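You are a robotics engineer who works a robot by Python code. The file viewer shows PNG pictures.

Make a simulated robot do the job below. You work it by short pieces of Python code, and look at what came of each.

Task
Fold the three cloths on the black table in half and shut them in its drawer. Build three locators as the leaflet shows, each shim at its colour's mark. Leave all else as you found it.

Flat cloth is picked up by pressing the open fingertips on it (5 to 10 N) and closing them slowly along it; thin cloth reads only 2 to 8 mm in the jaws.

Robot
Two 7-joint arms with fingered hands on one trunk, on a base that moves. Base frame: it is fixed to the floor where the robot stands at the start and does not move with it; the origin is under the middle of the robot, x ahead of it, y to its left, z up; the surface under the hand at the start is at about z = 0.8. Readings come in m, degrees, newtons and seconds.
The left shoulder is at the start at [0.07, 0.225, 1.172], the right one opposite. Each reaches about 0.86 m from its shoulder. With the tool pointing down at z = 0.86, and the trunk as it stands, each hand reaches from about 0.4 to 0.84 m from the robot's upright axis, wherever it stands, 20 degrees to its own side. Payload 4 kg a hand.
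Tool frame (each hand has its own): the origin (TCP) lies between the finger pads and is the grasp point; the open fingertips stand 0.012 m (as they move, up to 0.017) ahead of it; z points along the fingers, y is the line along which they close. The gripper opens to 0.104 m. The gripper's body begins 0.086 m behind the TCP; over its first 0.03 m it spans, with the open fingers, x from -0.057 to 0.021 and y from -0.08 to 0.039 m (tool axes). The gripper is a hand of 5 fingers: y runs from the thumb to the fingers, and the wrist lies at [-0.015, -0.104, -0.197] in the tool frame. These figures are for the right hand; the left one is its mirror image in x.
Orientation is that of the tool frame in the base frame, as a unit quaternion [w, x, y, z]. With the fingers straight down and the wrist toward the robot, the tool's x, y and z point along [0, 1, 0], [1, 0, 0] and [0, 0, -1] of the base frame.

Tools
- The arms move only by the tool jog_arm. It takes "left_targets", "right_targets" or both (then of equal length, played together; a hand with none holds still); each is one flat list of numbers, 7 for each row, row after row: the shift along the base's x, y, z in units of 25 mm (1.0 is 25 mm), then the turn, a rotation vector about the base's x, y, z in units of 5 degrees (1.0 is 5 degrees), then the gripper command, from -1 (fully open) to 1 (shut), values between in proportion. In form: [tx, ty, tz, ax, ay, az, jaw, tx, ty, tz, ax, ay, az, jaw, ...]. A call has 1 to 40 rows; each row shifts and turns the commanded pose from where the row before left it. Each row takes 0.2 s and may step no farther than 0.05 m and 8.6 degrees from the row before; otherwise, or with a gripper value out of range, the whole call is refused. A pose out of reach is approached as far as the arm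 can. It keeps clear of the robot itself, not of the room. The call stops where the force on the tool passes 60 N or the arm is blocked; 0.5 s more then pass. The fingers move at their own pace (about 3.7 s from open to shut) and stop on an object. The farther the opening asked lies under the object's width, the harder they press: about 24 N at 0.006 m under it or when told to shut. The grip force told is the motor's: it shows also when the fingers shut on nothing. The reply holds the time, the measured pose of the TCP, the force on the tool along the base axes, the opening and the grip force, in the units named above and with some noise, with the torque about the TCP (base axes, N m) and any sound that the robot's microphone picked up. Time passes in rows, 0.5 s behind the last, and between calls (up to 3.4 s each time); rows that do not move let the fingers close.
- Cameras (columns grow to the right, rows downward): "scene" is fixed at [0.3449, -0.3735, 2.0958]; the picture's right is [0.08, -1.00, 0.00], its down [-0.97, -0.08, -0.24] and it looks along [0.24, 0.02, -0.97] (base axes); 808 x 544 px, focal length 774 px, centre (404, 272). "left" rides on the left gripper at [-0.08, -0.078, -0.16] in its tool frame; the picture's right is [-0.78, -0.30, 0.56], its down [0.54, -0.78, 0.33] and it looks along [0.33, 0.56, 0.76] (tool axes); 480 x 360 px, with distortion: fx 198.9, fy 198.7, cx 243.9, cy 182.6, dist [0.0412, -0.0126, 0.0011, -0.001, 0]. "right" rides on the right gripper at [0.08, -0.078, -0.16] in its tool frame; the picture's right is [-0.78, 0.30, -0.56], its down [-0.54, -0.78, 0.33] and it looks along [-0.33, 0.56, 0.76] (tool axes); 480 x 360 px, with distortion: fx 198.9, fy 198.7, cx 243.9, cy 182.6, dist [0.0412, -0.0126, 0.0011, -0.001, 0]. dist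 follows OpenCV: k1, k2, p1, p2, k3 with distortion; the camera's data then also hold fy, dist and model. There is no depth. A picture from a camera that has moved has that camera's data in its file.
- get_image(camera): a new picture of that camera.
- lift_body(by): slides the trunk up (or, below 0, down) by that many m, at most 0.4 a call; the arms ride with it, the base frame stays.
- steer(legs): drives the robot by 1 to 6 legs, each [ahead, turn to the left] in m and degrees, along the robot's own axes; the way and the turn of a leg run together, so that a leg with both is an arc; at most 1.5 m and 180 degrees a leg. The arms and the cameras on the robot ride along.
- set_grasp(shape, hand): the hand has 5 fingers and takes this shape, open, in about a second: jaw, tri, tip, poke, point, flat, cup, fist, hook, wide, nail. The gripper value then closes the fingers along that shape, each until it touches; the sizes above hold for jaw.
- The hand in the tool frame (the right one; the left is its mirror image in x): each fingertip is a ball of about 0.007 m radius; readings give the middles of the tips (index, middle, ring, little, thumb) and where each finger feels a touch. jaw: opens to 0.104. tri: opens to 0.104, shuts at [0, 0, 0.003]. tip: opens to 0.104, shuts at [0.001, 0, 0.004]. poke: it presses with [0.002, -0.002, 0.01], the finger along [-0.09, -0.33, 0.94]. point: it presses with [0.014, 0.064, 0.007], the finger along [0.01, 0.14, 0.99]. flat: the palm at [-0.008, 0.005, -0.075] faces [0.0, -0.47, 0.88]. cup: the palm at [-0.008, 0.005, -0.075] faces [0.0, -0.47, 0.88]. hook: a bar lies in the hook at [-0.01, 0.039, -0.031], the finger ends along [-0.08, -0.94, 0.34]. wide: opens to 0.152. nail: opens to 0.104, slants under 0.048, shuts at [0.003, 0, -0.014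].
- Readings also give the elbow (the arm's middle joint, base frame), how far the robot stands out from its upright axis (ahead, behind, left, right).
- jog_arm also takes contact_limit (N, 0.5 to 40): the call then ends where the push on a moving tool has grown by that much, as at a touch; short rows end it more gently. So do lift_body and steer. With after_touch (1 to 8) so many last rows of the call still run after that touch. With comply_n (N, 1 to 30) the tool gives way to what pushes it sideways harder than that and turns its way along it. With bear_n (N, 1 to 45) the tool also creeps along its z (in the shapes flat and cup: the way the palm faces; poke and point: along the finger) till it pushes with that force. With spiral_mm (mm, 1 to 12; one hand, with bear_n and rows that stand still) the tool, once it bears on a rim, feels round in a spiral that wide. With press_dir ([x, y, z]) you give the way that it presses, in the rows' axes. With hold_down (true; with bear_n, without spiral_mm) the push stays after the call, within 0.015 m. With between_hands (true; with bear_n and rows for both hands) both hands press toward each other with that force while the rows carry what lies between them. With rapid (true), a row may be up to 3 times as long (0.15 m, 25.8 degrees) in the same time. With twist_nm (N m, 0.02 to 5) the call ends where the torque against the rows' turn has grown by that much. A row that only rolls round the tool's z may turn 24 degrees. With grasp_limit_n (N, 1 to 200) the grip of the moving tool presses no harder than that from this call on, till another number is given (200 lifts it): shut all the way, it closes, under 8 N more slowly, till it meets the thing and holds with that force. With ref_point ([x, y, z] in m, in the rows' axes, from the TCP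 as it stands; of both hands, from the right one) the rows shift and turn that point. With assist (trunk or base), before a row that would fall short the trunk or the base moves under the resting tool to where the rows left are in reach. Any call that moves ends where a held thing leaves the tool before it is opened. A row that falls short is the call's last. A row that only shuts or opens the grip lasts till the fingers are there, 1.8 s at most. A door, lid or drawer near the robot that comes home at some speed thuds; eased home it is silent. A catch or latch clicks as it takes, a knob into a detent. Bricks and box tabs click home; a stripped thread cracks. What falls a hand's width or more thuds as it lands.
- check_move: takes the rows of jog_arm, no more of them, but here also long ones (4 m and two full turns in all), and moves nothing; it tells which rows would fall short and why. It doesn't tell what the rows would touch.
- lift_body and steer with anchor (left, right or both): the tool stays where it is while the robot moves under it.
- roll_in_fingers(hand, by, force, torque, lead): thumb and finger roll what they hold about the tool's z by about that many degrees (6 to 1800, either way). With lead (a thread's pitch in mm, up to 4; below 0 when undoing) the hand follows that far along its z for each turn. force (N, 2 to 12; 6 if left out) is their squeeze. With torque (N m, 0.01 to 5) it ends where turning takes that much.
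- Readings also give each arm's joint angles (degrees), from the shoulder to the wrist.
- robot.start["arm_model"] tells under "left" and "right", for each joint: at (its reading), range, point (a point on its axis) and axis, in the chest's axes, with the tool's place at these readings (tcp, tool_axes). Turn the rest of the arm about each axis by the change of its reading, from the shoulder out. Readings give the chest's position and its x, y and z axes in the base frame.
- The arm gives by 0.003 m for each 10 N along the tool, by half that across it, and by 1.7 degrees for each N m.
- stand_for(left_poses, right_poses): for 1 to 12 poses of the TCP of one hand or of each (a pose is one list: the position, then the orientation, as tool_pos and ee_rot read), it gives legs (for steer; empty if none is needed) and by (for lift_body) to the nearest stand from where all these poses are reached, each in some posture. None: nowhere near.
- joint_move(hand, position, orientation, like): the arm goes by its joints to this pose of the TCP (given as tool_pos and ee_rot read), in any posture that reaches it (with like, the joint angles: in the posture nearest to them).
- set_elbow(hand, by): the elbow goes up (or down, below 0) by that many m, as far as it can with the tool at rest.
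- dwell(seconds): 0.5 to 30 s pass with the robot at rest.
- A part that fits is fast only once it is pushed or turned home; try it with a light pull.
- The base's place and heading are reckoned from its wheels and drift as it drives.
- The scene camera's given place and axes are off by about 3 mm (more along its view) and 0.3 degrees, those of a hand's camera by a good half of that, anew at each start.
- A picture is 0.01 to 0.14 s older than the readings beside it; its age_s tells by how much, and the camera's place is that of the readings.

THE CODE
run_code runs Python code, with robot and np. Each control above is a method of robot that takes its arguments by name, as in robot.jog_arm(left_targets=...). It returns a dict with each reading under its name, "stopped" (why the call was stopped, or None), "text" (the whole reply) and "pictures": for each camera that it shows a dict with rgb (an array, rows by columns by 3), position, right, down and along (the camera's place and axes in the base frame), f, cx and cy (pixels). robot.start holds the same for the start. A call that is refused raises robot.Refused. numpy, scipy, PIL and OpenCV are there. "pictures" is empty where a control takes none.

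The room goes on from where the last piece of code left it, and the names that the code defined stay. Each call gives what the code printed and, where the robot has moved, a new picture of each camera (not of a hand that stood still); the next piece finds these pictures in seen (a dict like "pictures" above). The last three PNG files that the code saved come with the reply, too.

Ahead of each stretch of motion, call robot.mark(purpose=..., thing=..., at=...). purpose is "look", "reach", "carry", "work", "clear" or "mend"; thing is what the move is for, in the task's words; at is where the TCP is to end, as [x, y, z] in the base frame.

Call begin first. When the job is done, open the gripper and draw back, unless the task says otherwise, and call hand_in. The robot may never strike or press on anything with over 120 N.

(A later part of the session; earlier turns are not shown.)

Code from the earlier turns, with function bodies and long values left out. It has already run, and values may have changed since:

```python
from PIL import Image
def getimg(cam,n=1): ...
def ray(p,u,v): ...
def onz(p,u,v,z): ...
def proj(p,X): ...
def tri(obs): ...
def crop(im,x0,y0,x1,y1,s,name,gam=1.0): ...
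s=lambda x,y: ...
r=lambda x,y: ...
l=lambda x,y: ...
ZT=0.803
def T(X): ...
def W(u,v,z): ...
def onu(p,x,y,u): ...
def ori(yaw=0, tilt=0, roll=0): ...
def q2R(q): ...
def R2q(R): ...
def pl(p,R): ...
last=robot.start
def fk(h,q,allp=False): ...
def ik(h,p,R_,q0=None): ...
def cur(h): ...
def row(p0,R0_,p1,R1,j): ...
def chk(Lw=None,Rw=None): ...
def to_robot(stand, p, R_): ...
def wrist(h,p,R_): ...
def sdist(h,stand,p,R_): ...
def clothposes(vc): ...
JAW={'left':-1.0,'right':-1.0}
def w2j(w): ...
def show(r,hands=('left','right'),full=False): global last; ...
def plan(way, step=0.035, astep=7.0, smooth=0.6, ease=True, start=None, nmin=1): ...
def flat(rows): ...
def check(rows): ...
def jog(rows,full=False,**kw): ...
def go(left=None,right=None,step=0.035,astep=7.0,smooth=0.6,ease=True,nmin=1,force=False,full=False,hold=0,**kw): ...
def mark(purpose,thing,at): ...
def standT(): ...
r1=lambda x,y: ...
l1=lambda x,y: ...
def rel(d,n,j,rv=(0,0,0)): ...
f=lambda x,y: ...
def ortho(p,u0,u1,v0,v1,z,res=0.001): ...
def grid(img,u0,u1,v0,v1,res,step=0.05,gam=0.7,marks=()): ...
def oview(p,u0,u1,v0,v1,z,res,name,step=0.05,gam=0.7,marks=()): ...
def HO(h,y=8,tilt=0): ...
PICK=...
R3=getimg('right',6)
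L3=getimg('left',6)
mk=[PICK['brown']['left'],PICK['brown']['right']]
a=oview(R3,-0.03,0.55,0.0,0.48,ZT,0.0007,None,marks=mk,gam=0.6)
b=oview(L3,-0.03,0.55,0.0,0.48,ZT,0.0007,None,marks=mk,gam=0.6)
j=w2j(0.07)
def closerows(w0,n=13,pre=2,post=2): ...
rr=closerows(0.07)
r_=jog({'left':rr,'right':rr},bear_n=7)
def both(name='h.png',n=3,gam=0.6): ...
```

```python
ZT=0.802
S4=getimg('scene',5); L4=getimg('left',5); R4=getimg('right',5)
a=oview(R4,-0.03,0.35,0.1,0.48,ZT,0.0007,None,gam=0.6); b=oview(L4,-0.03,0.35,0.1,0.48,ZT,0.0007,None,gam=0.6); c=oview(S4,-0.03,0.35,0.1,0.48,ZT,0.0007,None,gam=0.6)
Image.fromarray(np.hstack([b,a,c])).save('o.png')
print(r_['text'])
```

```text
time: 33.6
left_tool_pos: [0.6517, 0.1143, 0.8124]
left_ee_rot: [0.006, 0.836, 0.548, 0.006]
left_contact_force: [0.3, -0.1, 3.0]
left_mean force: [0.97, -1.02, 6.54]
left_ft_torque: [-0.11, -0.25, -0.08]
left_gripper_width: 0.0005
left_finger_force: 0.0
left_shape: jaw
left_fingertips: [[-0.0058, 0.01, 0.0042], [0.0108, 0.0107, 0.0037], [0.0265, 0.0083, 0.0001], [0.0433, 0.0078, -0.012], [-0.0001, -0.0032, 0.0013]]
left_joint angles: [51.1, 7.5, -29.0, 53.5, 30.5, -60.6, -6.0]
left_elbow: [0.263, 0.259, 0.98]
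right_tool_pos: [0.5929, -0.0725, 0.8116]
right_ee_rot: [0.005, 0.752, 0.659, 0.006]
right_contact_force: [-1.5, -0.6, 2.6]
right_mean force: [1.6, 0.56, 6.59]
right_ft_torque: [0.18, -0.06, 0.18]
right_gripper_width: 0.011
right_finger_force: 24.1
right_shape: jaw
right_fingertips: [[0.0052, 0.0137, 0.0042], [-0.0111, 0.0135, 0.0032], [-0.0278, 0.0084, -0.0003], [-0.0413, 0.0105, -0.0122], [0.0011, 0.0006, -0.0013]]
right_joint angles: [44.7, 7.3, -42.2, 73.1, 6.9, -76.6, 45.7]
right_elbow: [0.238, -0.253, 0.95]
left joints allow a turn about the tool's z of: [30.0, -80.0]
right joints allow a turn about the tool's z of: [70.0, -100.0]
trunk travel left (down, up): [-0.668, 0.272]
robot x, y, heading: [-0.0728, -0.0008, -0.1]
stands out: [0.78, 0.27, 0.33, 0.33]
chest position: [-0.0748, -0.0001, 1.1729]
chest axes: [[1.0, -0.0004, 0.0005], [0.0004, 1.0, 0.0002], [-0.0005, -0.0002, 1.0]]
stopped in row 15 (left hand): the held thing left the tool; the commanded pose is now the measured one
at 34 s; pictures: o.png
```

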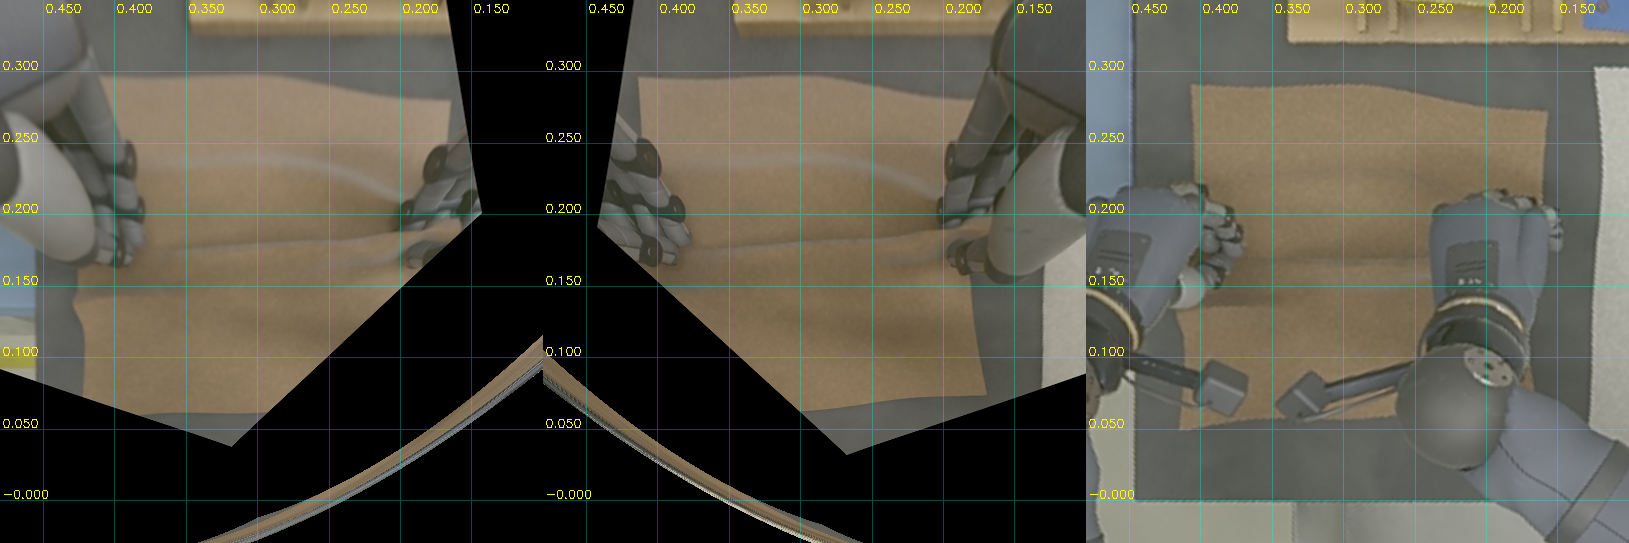

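```python
JAW['left']=1.0; JAW['right']=1.0
mark('mend','brown cloth',W(0.176,0.386,0.812))
Lp=W(0.175,0.386,0.835)
rows={'left':rel([0,0,0.022],2,1.0)}
rows['left']+= [list((Lp-cur('left')[0]-[0,0,0.022])/0.025)+[0,0,0,w2j(0.098)]]+[[0]*6+[w2j(0.098)]]*2
r_=jog(rows)
_=both()
```

```text
t 35.1 stopped: None
  left T [0.1739 0.3862 0.8323] F [-1.3, 0.2, -0.1] M [0.04, -0.32, 0.01] w 0.0975 grip 0.1 q [52.3, 7.4, -29.0, 55.2, 30.2, -63.6, -4.8]
  | left_mean force: [-1.11, 0.18, -0.22]
  | right_mean force: [-1.52, -1.99, 3.66]
  | left joints allow a turn about the tool's z of: [40.0, -80.0]
at 35 s; pictures: scene, left, h.png
```

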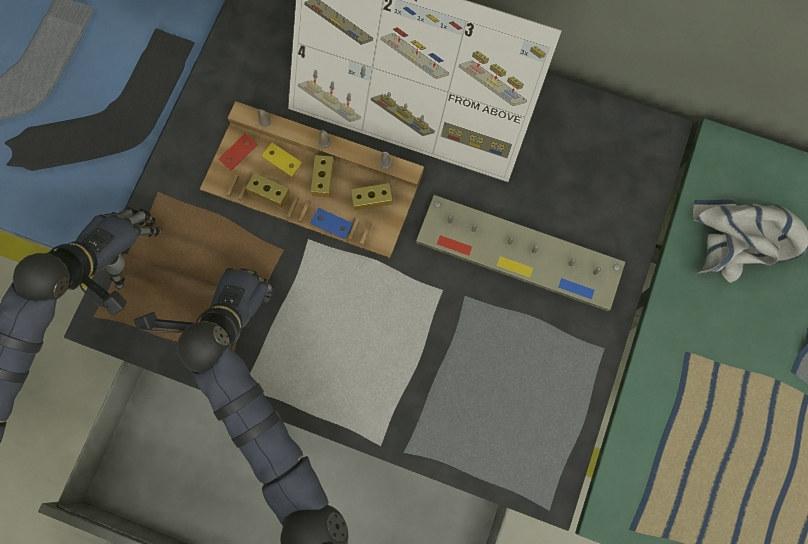

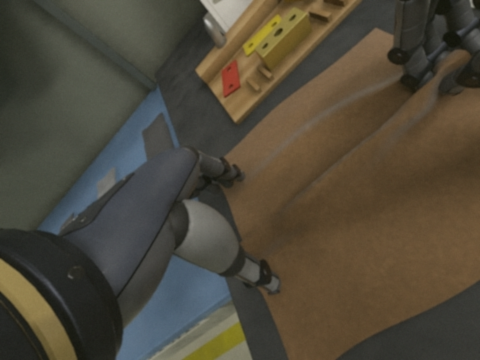

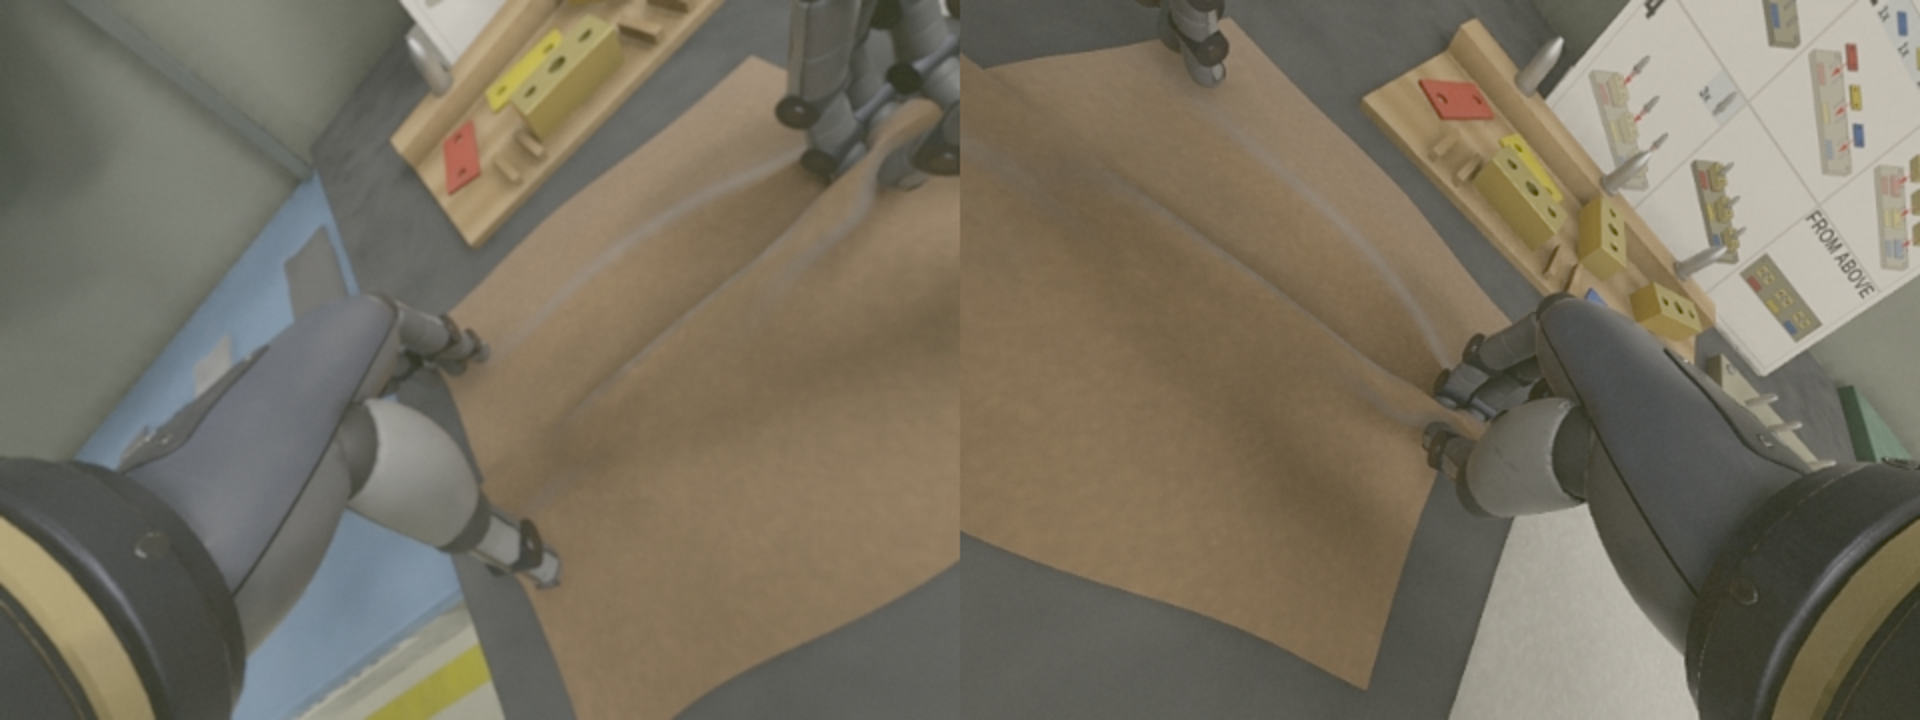

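```python
r_=go(left=[(W(0.178,0.385,0.816),HO('left'))],step=0.02)
r_=jog({'left':closerows(0.098,n=17,pre=5)},bear_n=8)
print(last['left_fingertips'],last['right_fingertips'])
_=both()
```

```text
t 35.8 stopped: None
  left T [0.178  0.385  0.8163] F [-1.5, -0.6, -0.6] M [0.1, -0.25, 0.25] w 0.0966 grip 0.0 q [52.9, 6.2, -29.1, 50.9, 30.4, -60.9, -6.1]
  | left joints allow a turn about the tool's z of: [30.0, -70.0]
t 43.3 stopped: None
  left T [0.1799 0.3858 0.8126] F [0.5, 2.0, 9.1] M [-0.02, -0.27, 0.18] w 0.0067 grip 23.6 q [52.7, 6.0, -28.9, 49.9, 30.4, -59.4, -6.6]
  | left_mean force: [-0.12, -0.38, 7.01]
  | right_mean force: [0.47, 0.09, 4.7]
  | left joints allow a turn about the tool's z of: [30.0, -70.0]
[[-0.0093, 0.0125, 0.0037], [0.0117, 0.0102, 0.0031], [0.0284, 0.0055, 0.0003], [0.0424, 0.0085, -0.0118], [-0.0015, 0.0011, -0.0017]] [[0.0051, 0.0141, 0.0045], [-0.0114, 0.0107, 0.0028], [-0.0282, 0.0053, -0.0005], [-0.0429, 0.0073, -0.0119], [0.001, 0.0006, -0.0013]]
at 43 s; pictures: scene, right, left, h.png
```

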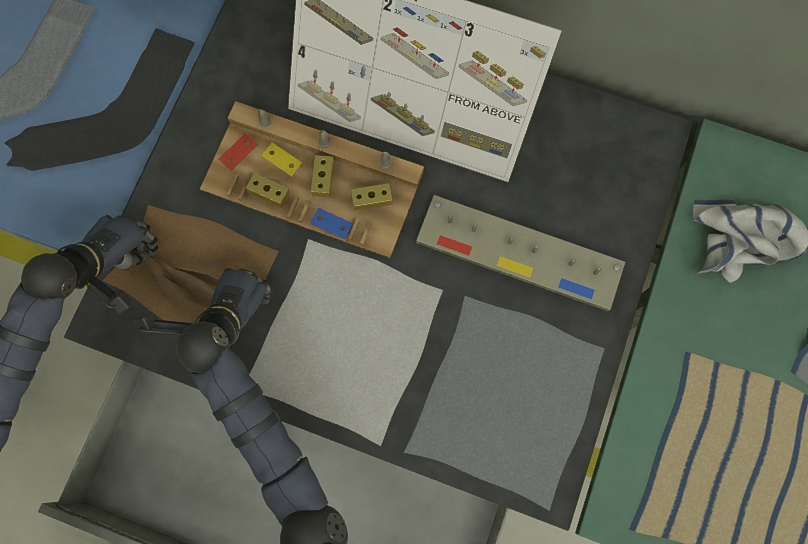

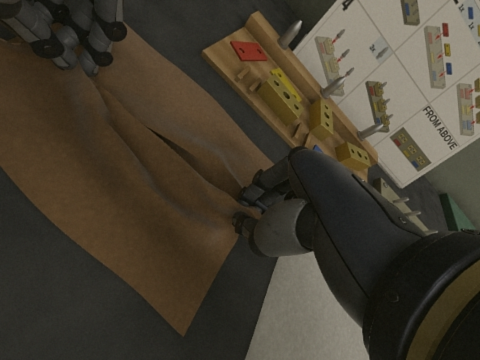

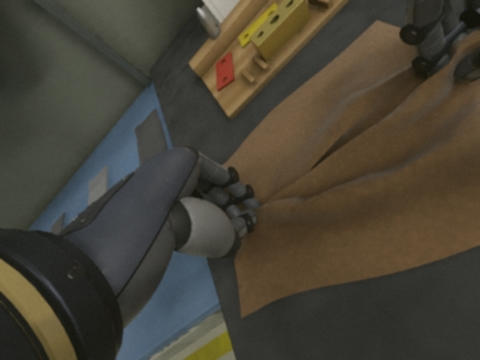

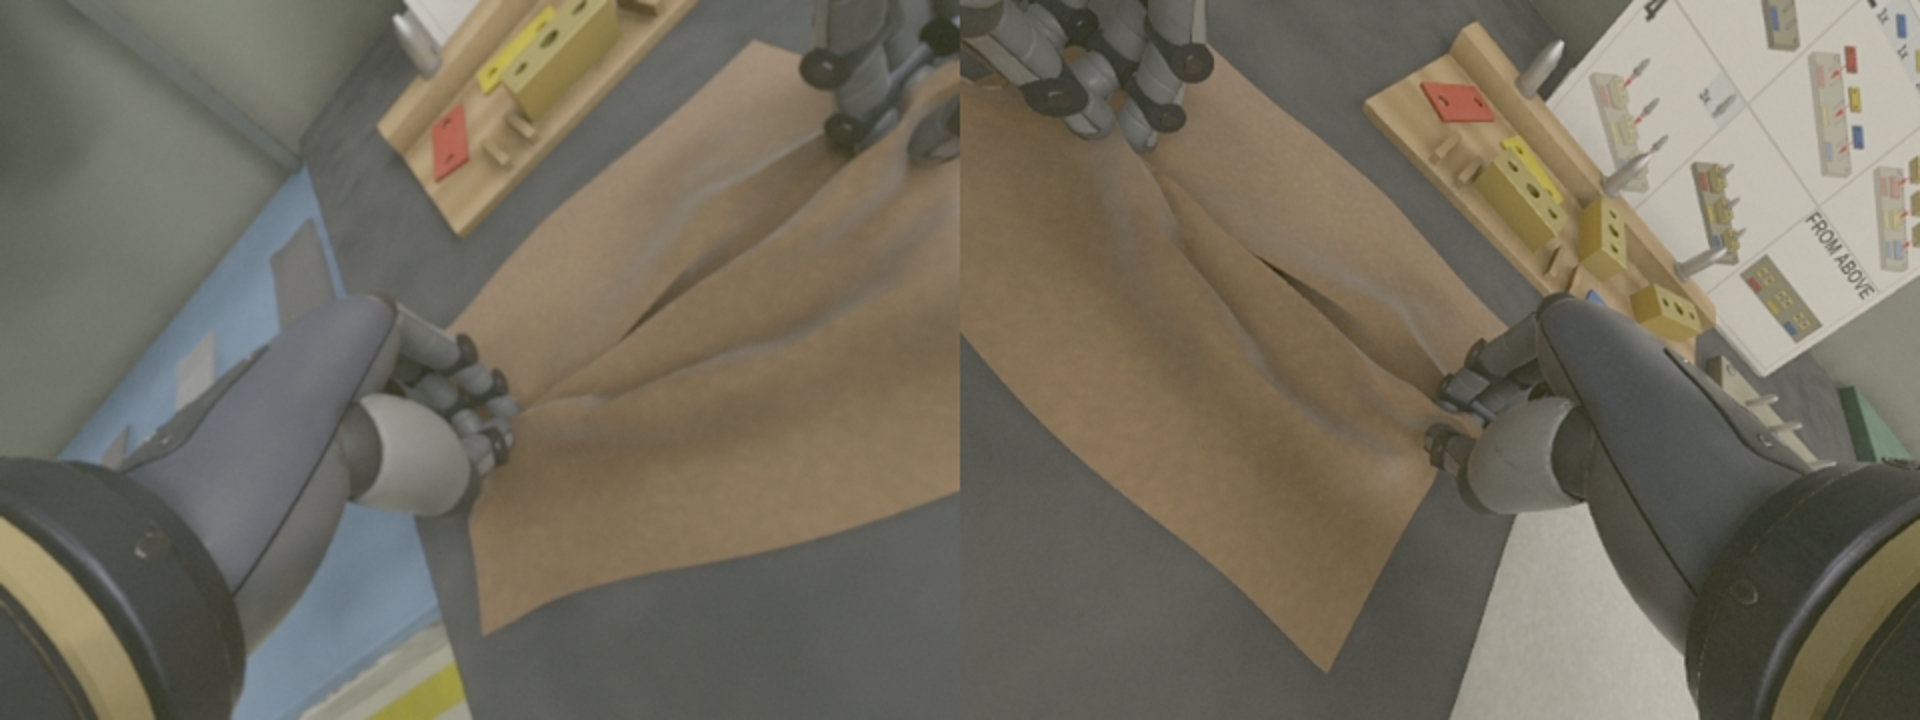

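```python
mark('work','brown cloth',W(0.12,0.19,0.96))
r_=go(left=[(W(0.176,0.387,0.88),None),(W(0.14,0.38,0.955),None)],right=[(W(0.166,0.192,0.88),None),(W(0.136,0.181,0.955),None)],step=0.018)
_=both()
```

```text
t 45.8 stopped: None
  left T [0.1379 0.3783 0.949 ] F [-0.4, -1.4, 0.3] M [0.09, 0.04, -0.15] w 0.0046 grip 23.9 q [56.3, 13.2, -30.4, 74.9, 34.5, -82.1, 4.6]
  right T [0.1369 0.1807 0.9533] F [1.0, 3.9, -0.9] M [-0.04, 0.2, -0.12] w 0.0048 grip 24.0 q [56.0, 13.0, -44.4, 90.1, 18.7, -97.6, 48.8]
  | left joints allow a turn about the tool's z of: [70.0, -110.0]
  | right joints allow a turn about the tool's z of: [40.0, -130.0]
at 46 s; pictures: scene, right, left, h.png
```

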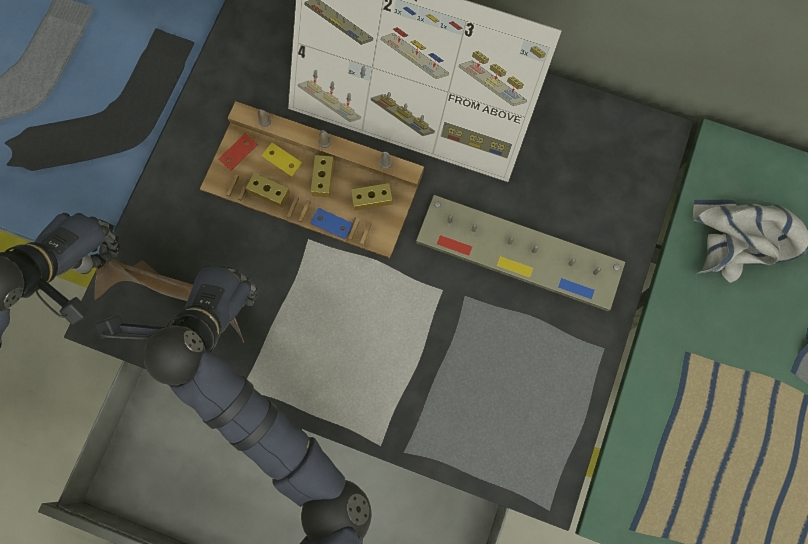

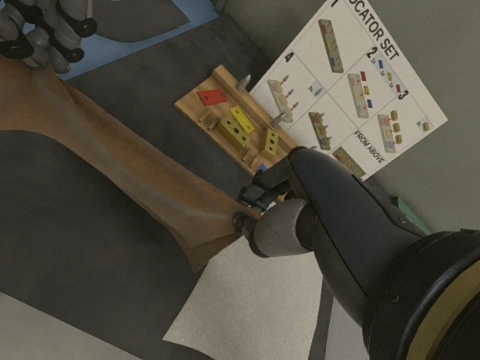

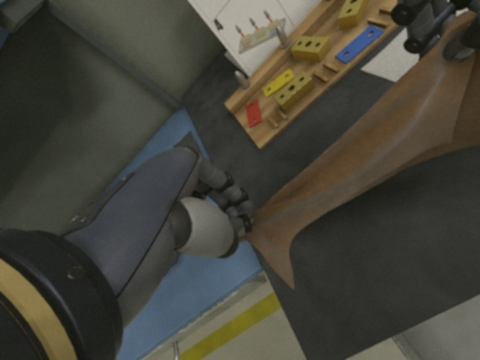

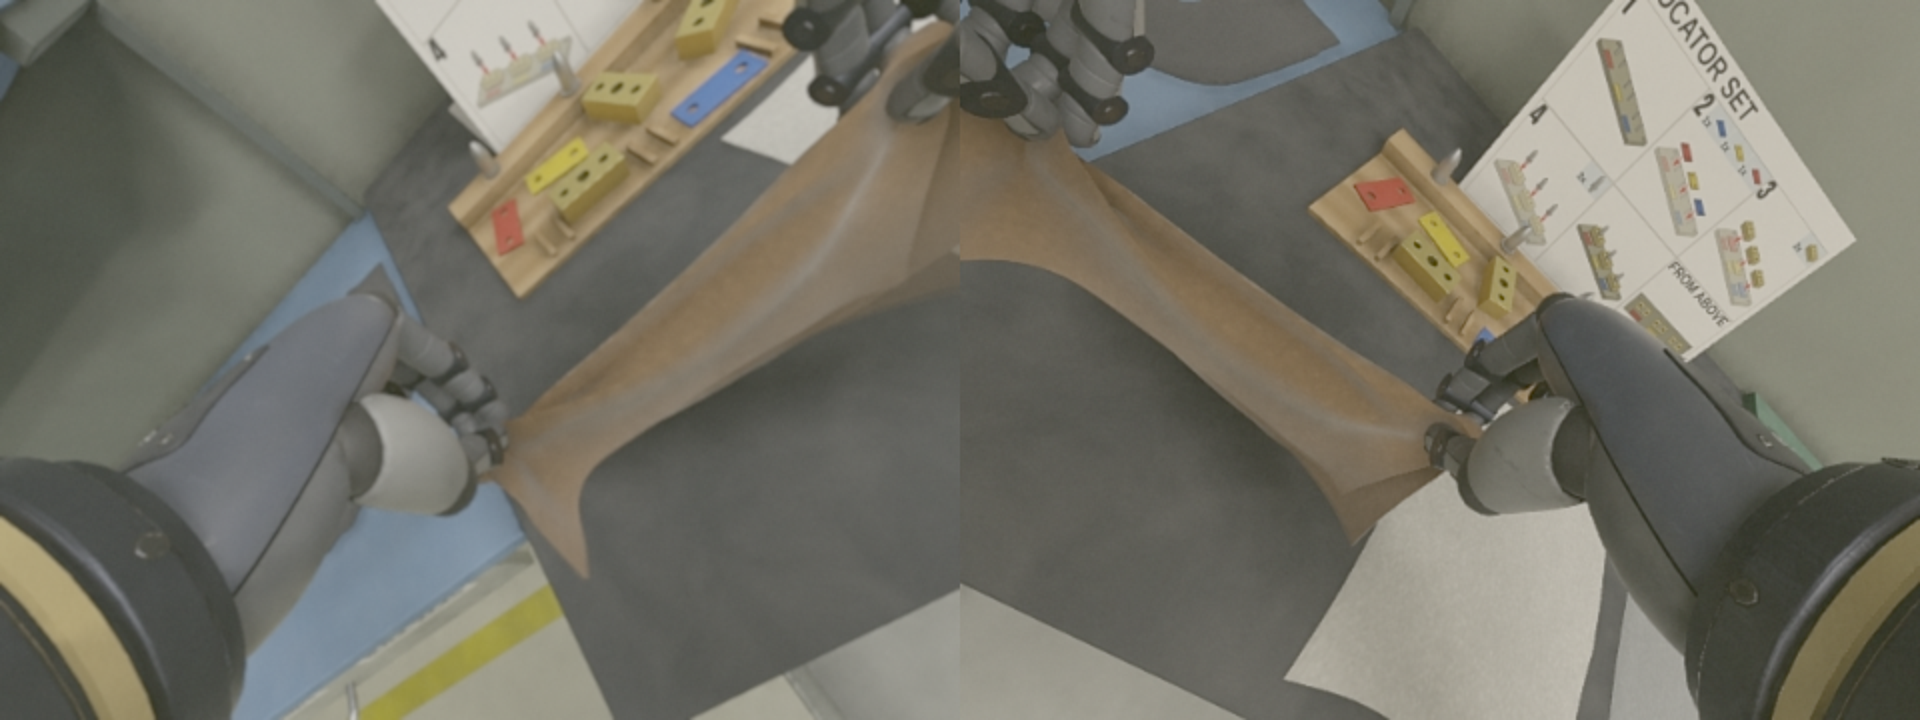

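```python
S5=getimg('scene',5); L5=getimg('left',5); R5=getimg('right',5)
crop(S5['rgb'],60,220,280,370,6,'s.png',0.6)
for k,v in {'Lcorner':[(L5,293.5,289),(S5,96,298)],'Rcorner':[(R5,197.5,272.5),(S5,245,344)]}.items():
    X,e=tri(v); print(k,T(X),e)
# lower edge: intersect left and right silhouettes
Ls=np.array([(600,465),(660,425),(740,375),(820,335),(900,295),(955,255)])/2; Rs=np.array([(1000,260),(1060,268),(1120,305),(1200,380),(1280,445),(1320,490)])/2-[480,0]
Rd_=np.concatenate([np.linspace(Rs[i],Rs[i+1],20) for i in range(len(Rs)-1)])
for q in Ls:
    best=min(((tri([(L5,*q),(R5,*w)])) for w in Rd_),key=lambda t:t[1][0]); print(T(best[0]),np.round(best[1],4))
```

```text
Lcorner [0.0804 0.4107 0.839 ] [0.0033563949673674574, 0.0033563949673673]
Rcorner [0.0983 0.1485 0.8345] [0.0050502143832010515, 0.005050214383201185]
[0.1124 0.3524 0.9078] [0.0001 0.0001]
[0.0885 0.315  0.9824] [0. 0.]
[0.0756 0.296  1.0213] [0. 0.]
[0.1315 0.2117 0.8095] [0. 0.]
[0.1105 0.1969 0.8675] [0.0001 0.0001]
[0.0909 0.2174 0.9475] [0.0001 0.0001]
at 47 s; pictures: s.png
```

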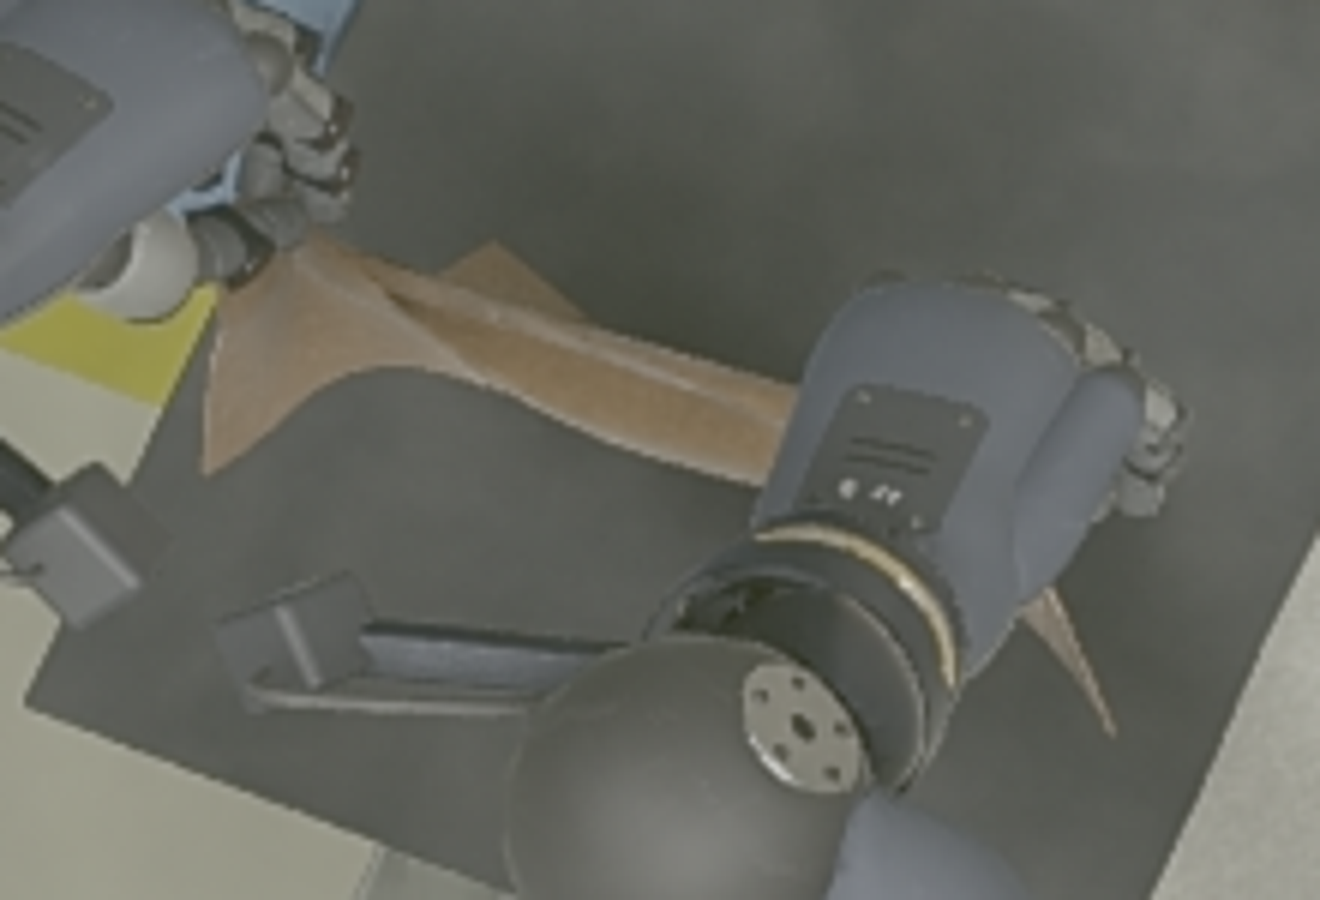

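```python
def pair(path,sep=0.198,du=0.0,tilt=0,w=None):
    # path: (u, v centre, z[, width])
    return {h:[(W(p[0]+(du if h=='left' else 0),p[1]+sg*sep/2,p[2]),HO(h,8,tilt),p[3] if len(p)>3 else None) for p in path] for h,sg in (('left',1),('right',-1))}
mark('carry','brown cloth',W(-0.195,0.075,0.81))
r_=go(**pair([(-0.03,0.255,0.962),(-0.135,0.185,0.93),(-0.185,0.175,0.865),(-0.195,0.175,0.808)]),step=0.025,smooth=1.0)
_=both()
```

```text
NOT MOVED right hand would fall short: row 13, 14, 15, 16 (row 13: joint 4, 6 at its end (1 is at the shoulder); short by 0.01 m and 0.0 degrees; another posture of the arm reaches the last pose; with assist the robot looks for a place from which the rows are in reach)
Traceback (most recent call last):
  File "code29", line 6, in <module>
    r_=go(**pair([(-0.03,0.255,0.962),(-0.135,0.185,0.93),(-0.185,0.175,0.865),(-0.195,0.175,0.808)]),step=0.025,smooth=1.0)
  File "code9", line 59, in go
    print('NOT MOVED',c); raise RuntimeError('reach')
                          ^^^^^^^^^^^^^^^^^^^^^^^^^^^
RuntimeError: reach
at 47 s; pictures: scene
```

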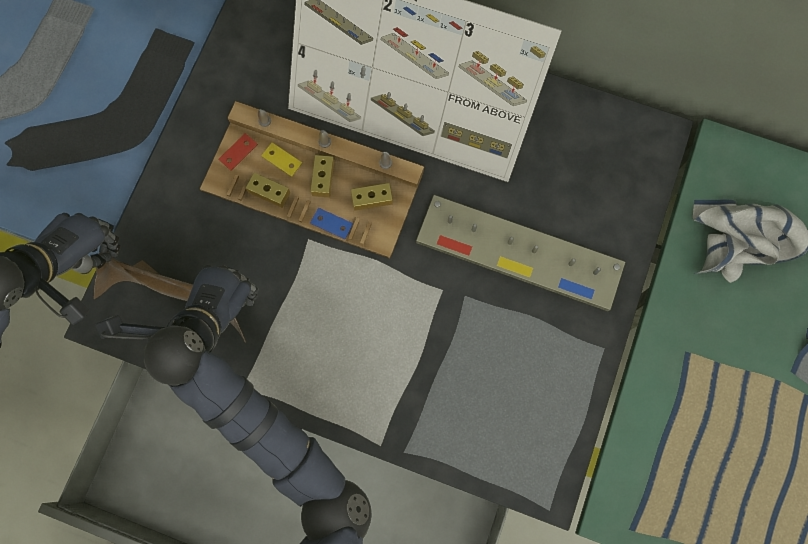

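```python
r_=go(**pair([(-0.03,0.25,0.96),(-0.095,0.195,0.895),(-0.155,0.177,0.845),(-0.195,0.175,0.808)]),step=0.025,smooth=0.8)
_=both()
```

```text
t 51.1 stopped: None
  left T [-0.1952  0.2741  0.8083] F [-0.5, -4.6, -0.9] M [0.3, 0.08, 0.15] w 0.0046 grip 23.6 q [1.6, 34.2, -40.7, 140.1, 9.1, -83.2, 31.5]
  right T [-0.1955  0.0759  0.8086] F [2.1, 2.4, -0.6] M [0.35, 0.19, 0.07] w 0.0048 grip 24.1 q [43.9, 32.5, -99.1, 142.9, 3.0, -114.2, 104.8]
  | left joints allow a turn about the tool's z of: [290.0, -70.0]
  | right joints allow a turn about the tool's z of: [0.0, 0.0]
at 52 s; pictures: scene, right, left, h.png
```

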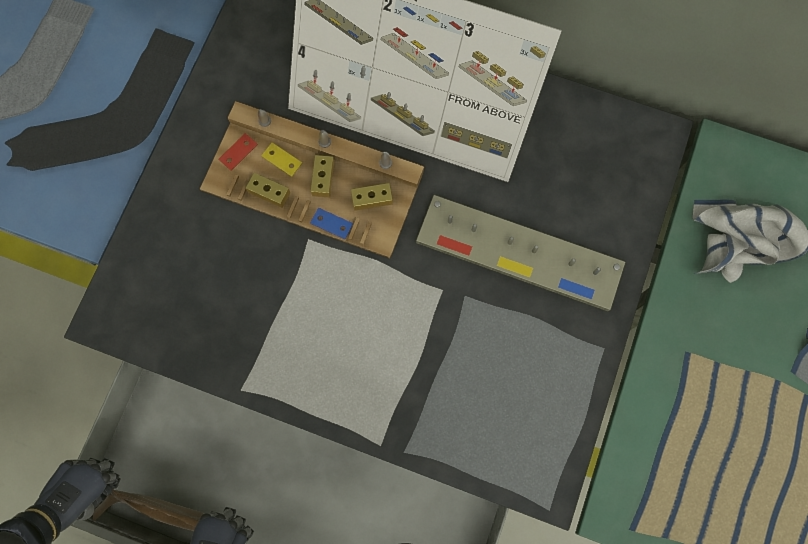

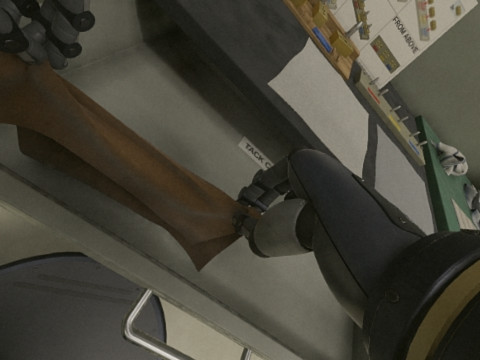

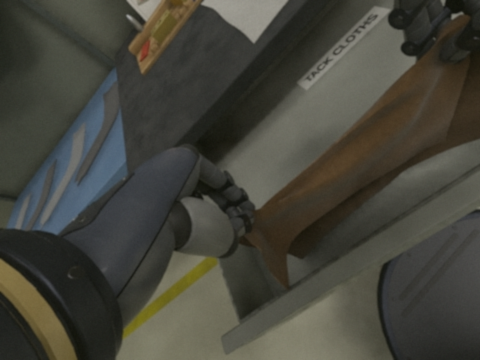

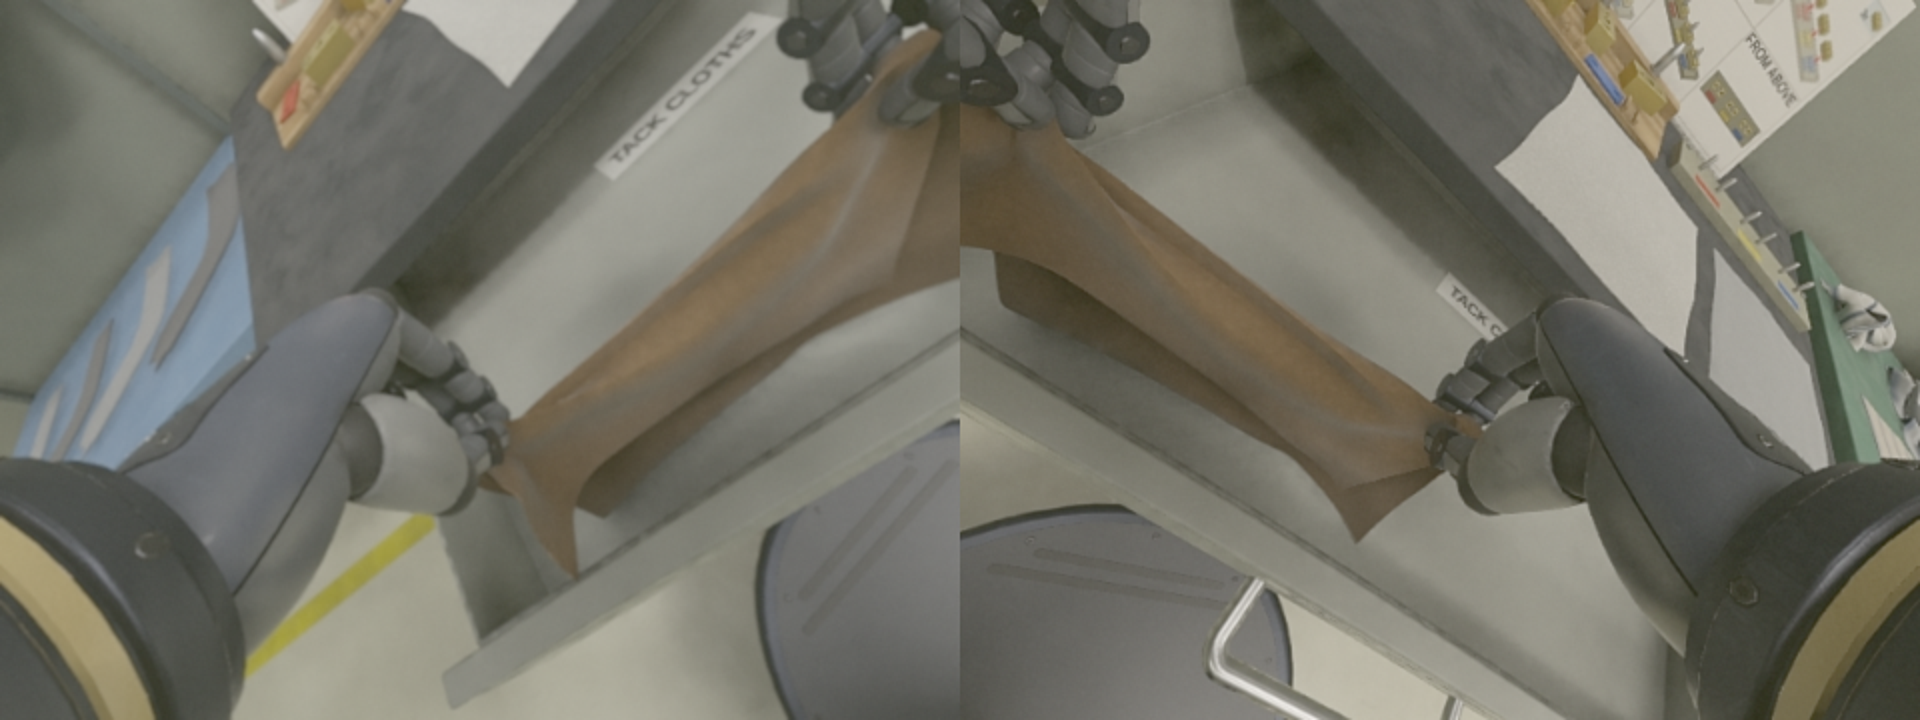

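```python
L6,R6=both()
for k,v in {'far layer L corner':[(L6,303,258.5),(R6,21.5,152.5)],'label near-left':[(L6,305.5,90),(R6,238.5,145.5)],'label far-left':[(L6,297.5,82),(R6,243.5,137)]}.items():
    X,e=tri(v); print(k,T(X),e)
print(T(onz(R6,(1248-960)/2,85/2,0.655)))
```

```text
far layer L corner [-0.2237  0.2849  0.6741] [5.373298467666295e-05, 5.373298467663017e-05]
label near-left [0.0598 0.0896 0.6279] [0.0010167226305412697, 0.001016722630541216]
label far-left [0.0621 0.0963 0.6575] [0.001638285012379912, 0.0016382850123801097]
[0.0593 0.3563 0.655 ]
at 52 s; pictures: h.png
```

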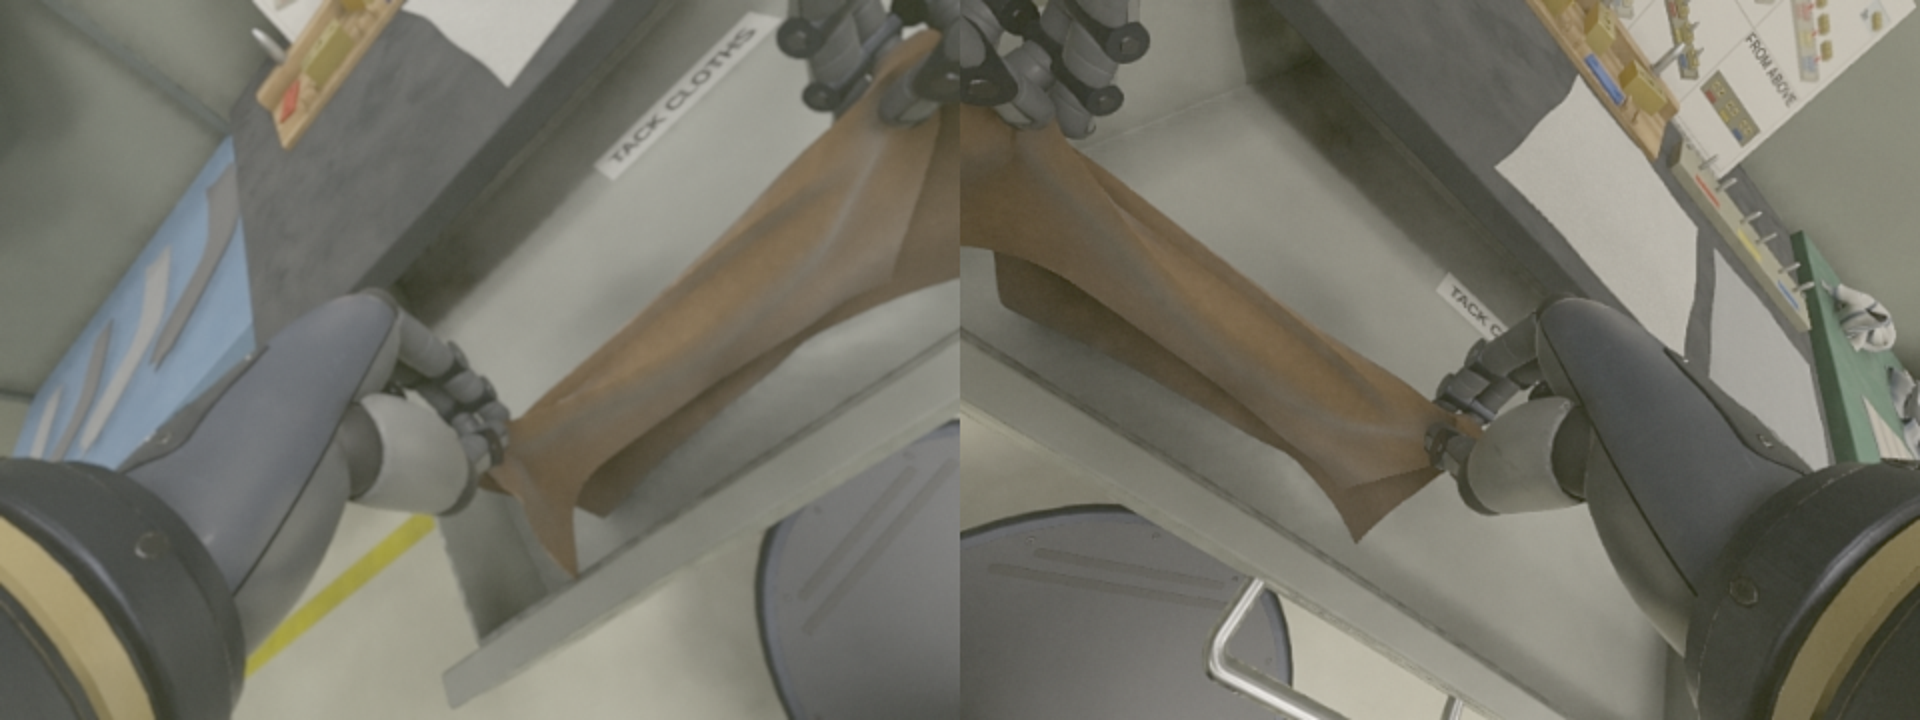

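```python
mark('carry','brown cloth',W(-0.06,0.075,0.68))
r_=go(**pair([(-0.188,0.175,0.785),(-0.15,0.175,0.757),(-0.108,0.175,0.722),(-0.062,0.175,0.68)]),step=0.014,smooth=0.8)
_=both()
```

```text
t 55.3 stopped: None
  left T [-0.0622  0.2744  0.6798] F [-1.1, -2.3, -0.7] M [0.07, -0.13, 0.12] w 0.0046 grip 24.4 q [12.8, 21.6, -43.8, 100.5, 10.3, -60.3, 24.4]
  right T [-0.0622  0.0764  0.68  ] F [-0.5, 4.0, -0.7] M [-0.42, -0.02, 0.1] w 0.0048 grip 24.2 q [46.6, 38.3, -99.0, 111.5, 5.0, -76.8, 101.5]
  | left joints allow a turn about the tool's z of: [200.0, -70.0]
  | right joints allow a turn about the tool's z of: [90.0, -90.0]
at 55 s; pictures: scene, right, left, h.png
```

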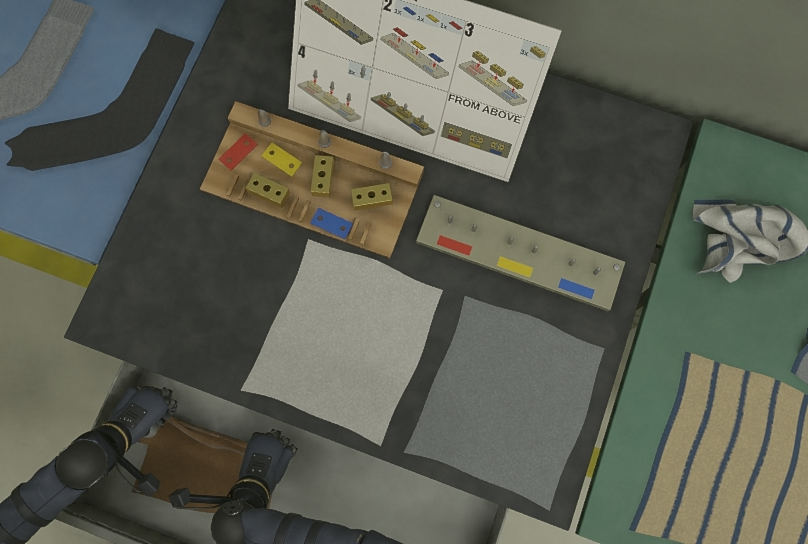

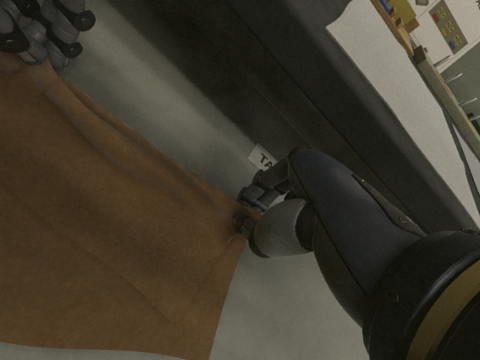

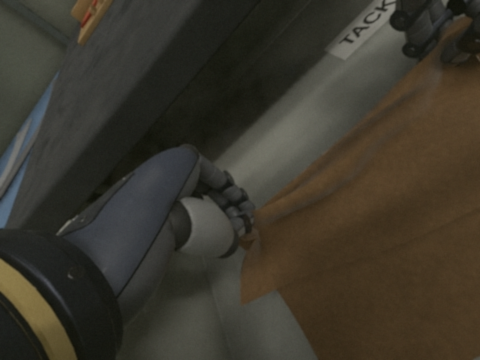

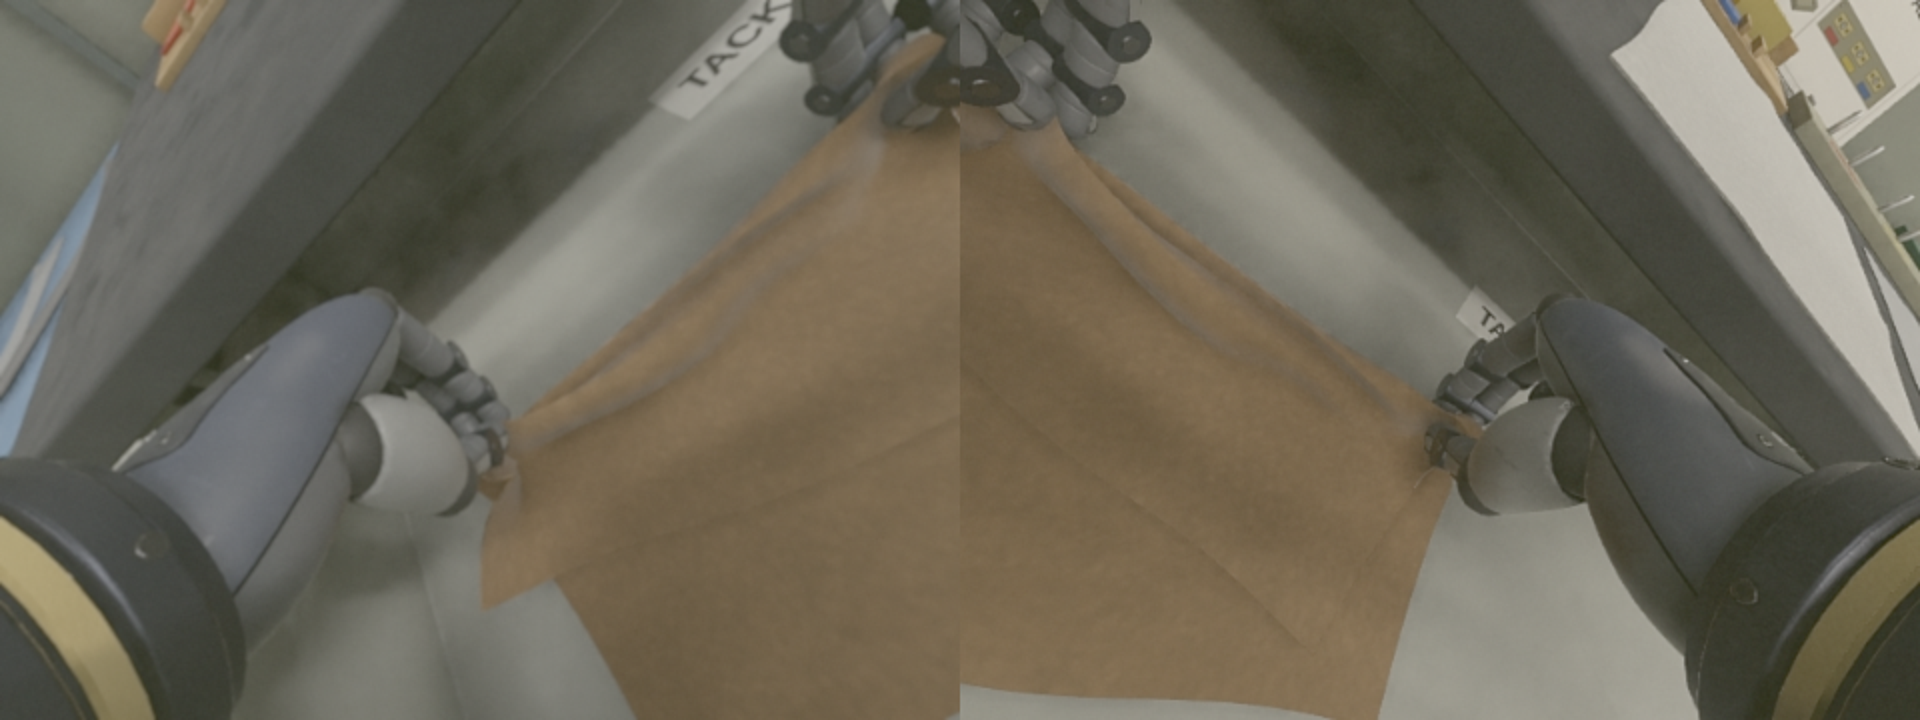

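```python
def three(u0,u1,v0,v1,z,res=0.0006,n=6,gam=0.55,name='o.png',step=0.05):
    S=getimg('scene',n); L=getimg('left',n); R_=getimg('right',n)
    Image.fromarray(np.hstack([oview(p,u0,u1,v0,v1,z,res,None,gam=gam,step=step) for p in (L,R_,S)])).save(name); return S,L,R_
S7,L7,R7=three(-0.28,0.02,0.0,0.37,0.658)
crop(S7['rgb'],100,370,320,544,6,'s.png',0.5)
```

```text
at 55 s; pictures: o.png, s.png
```

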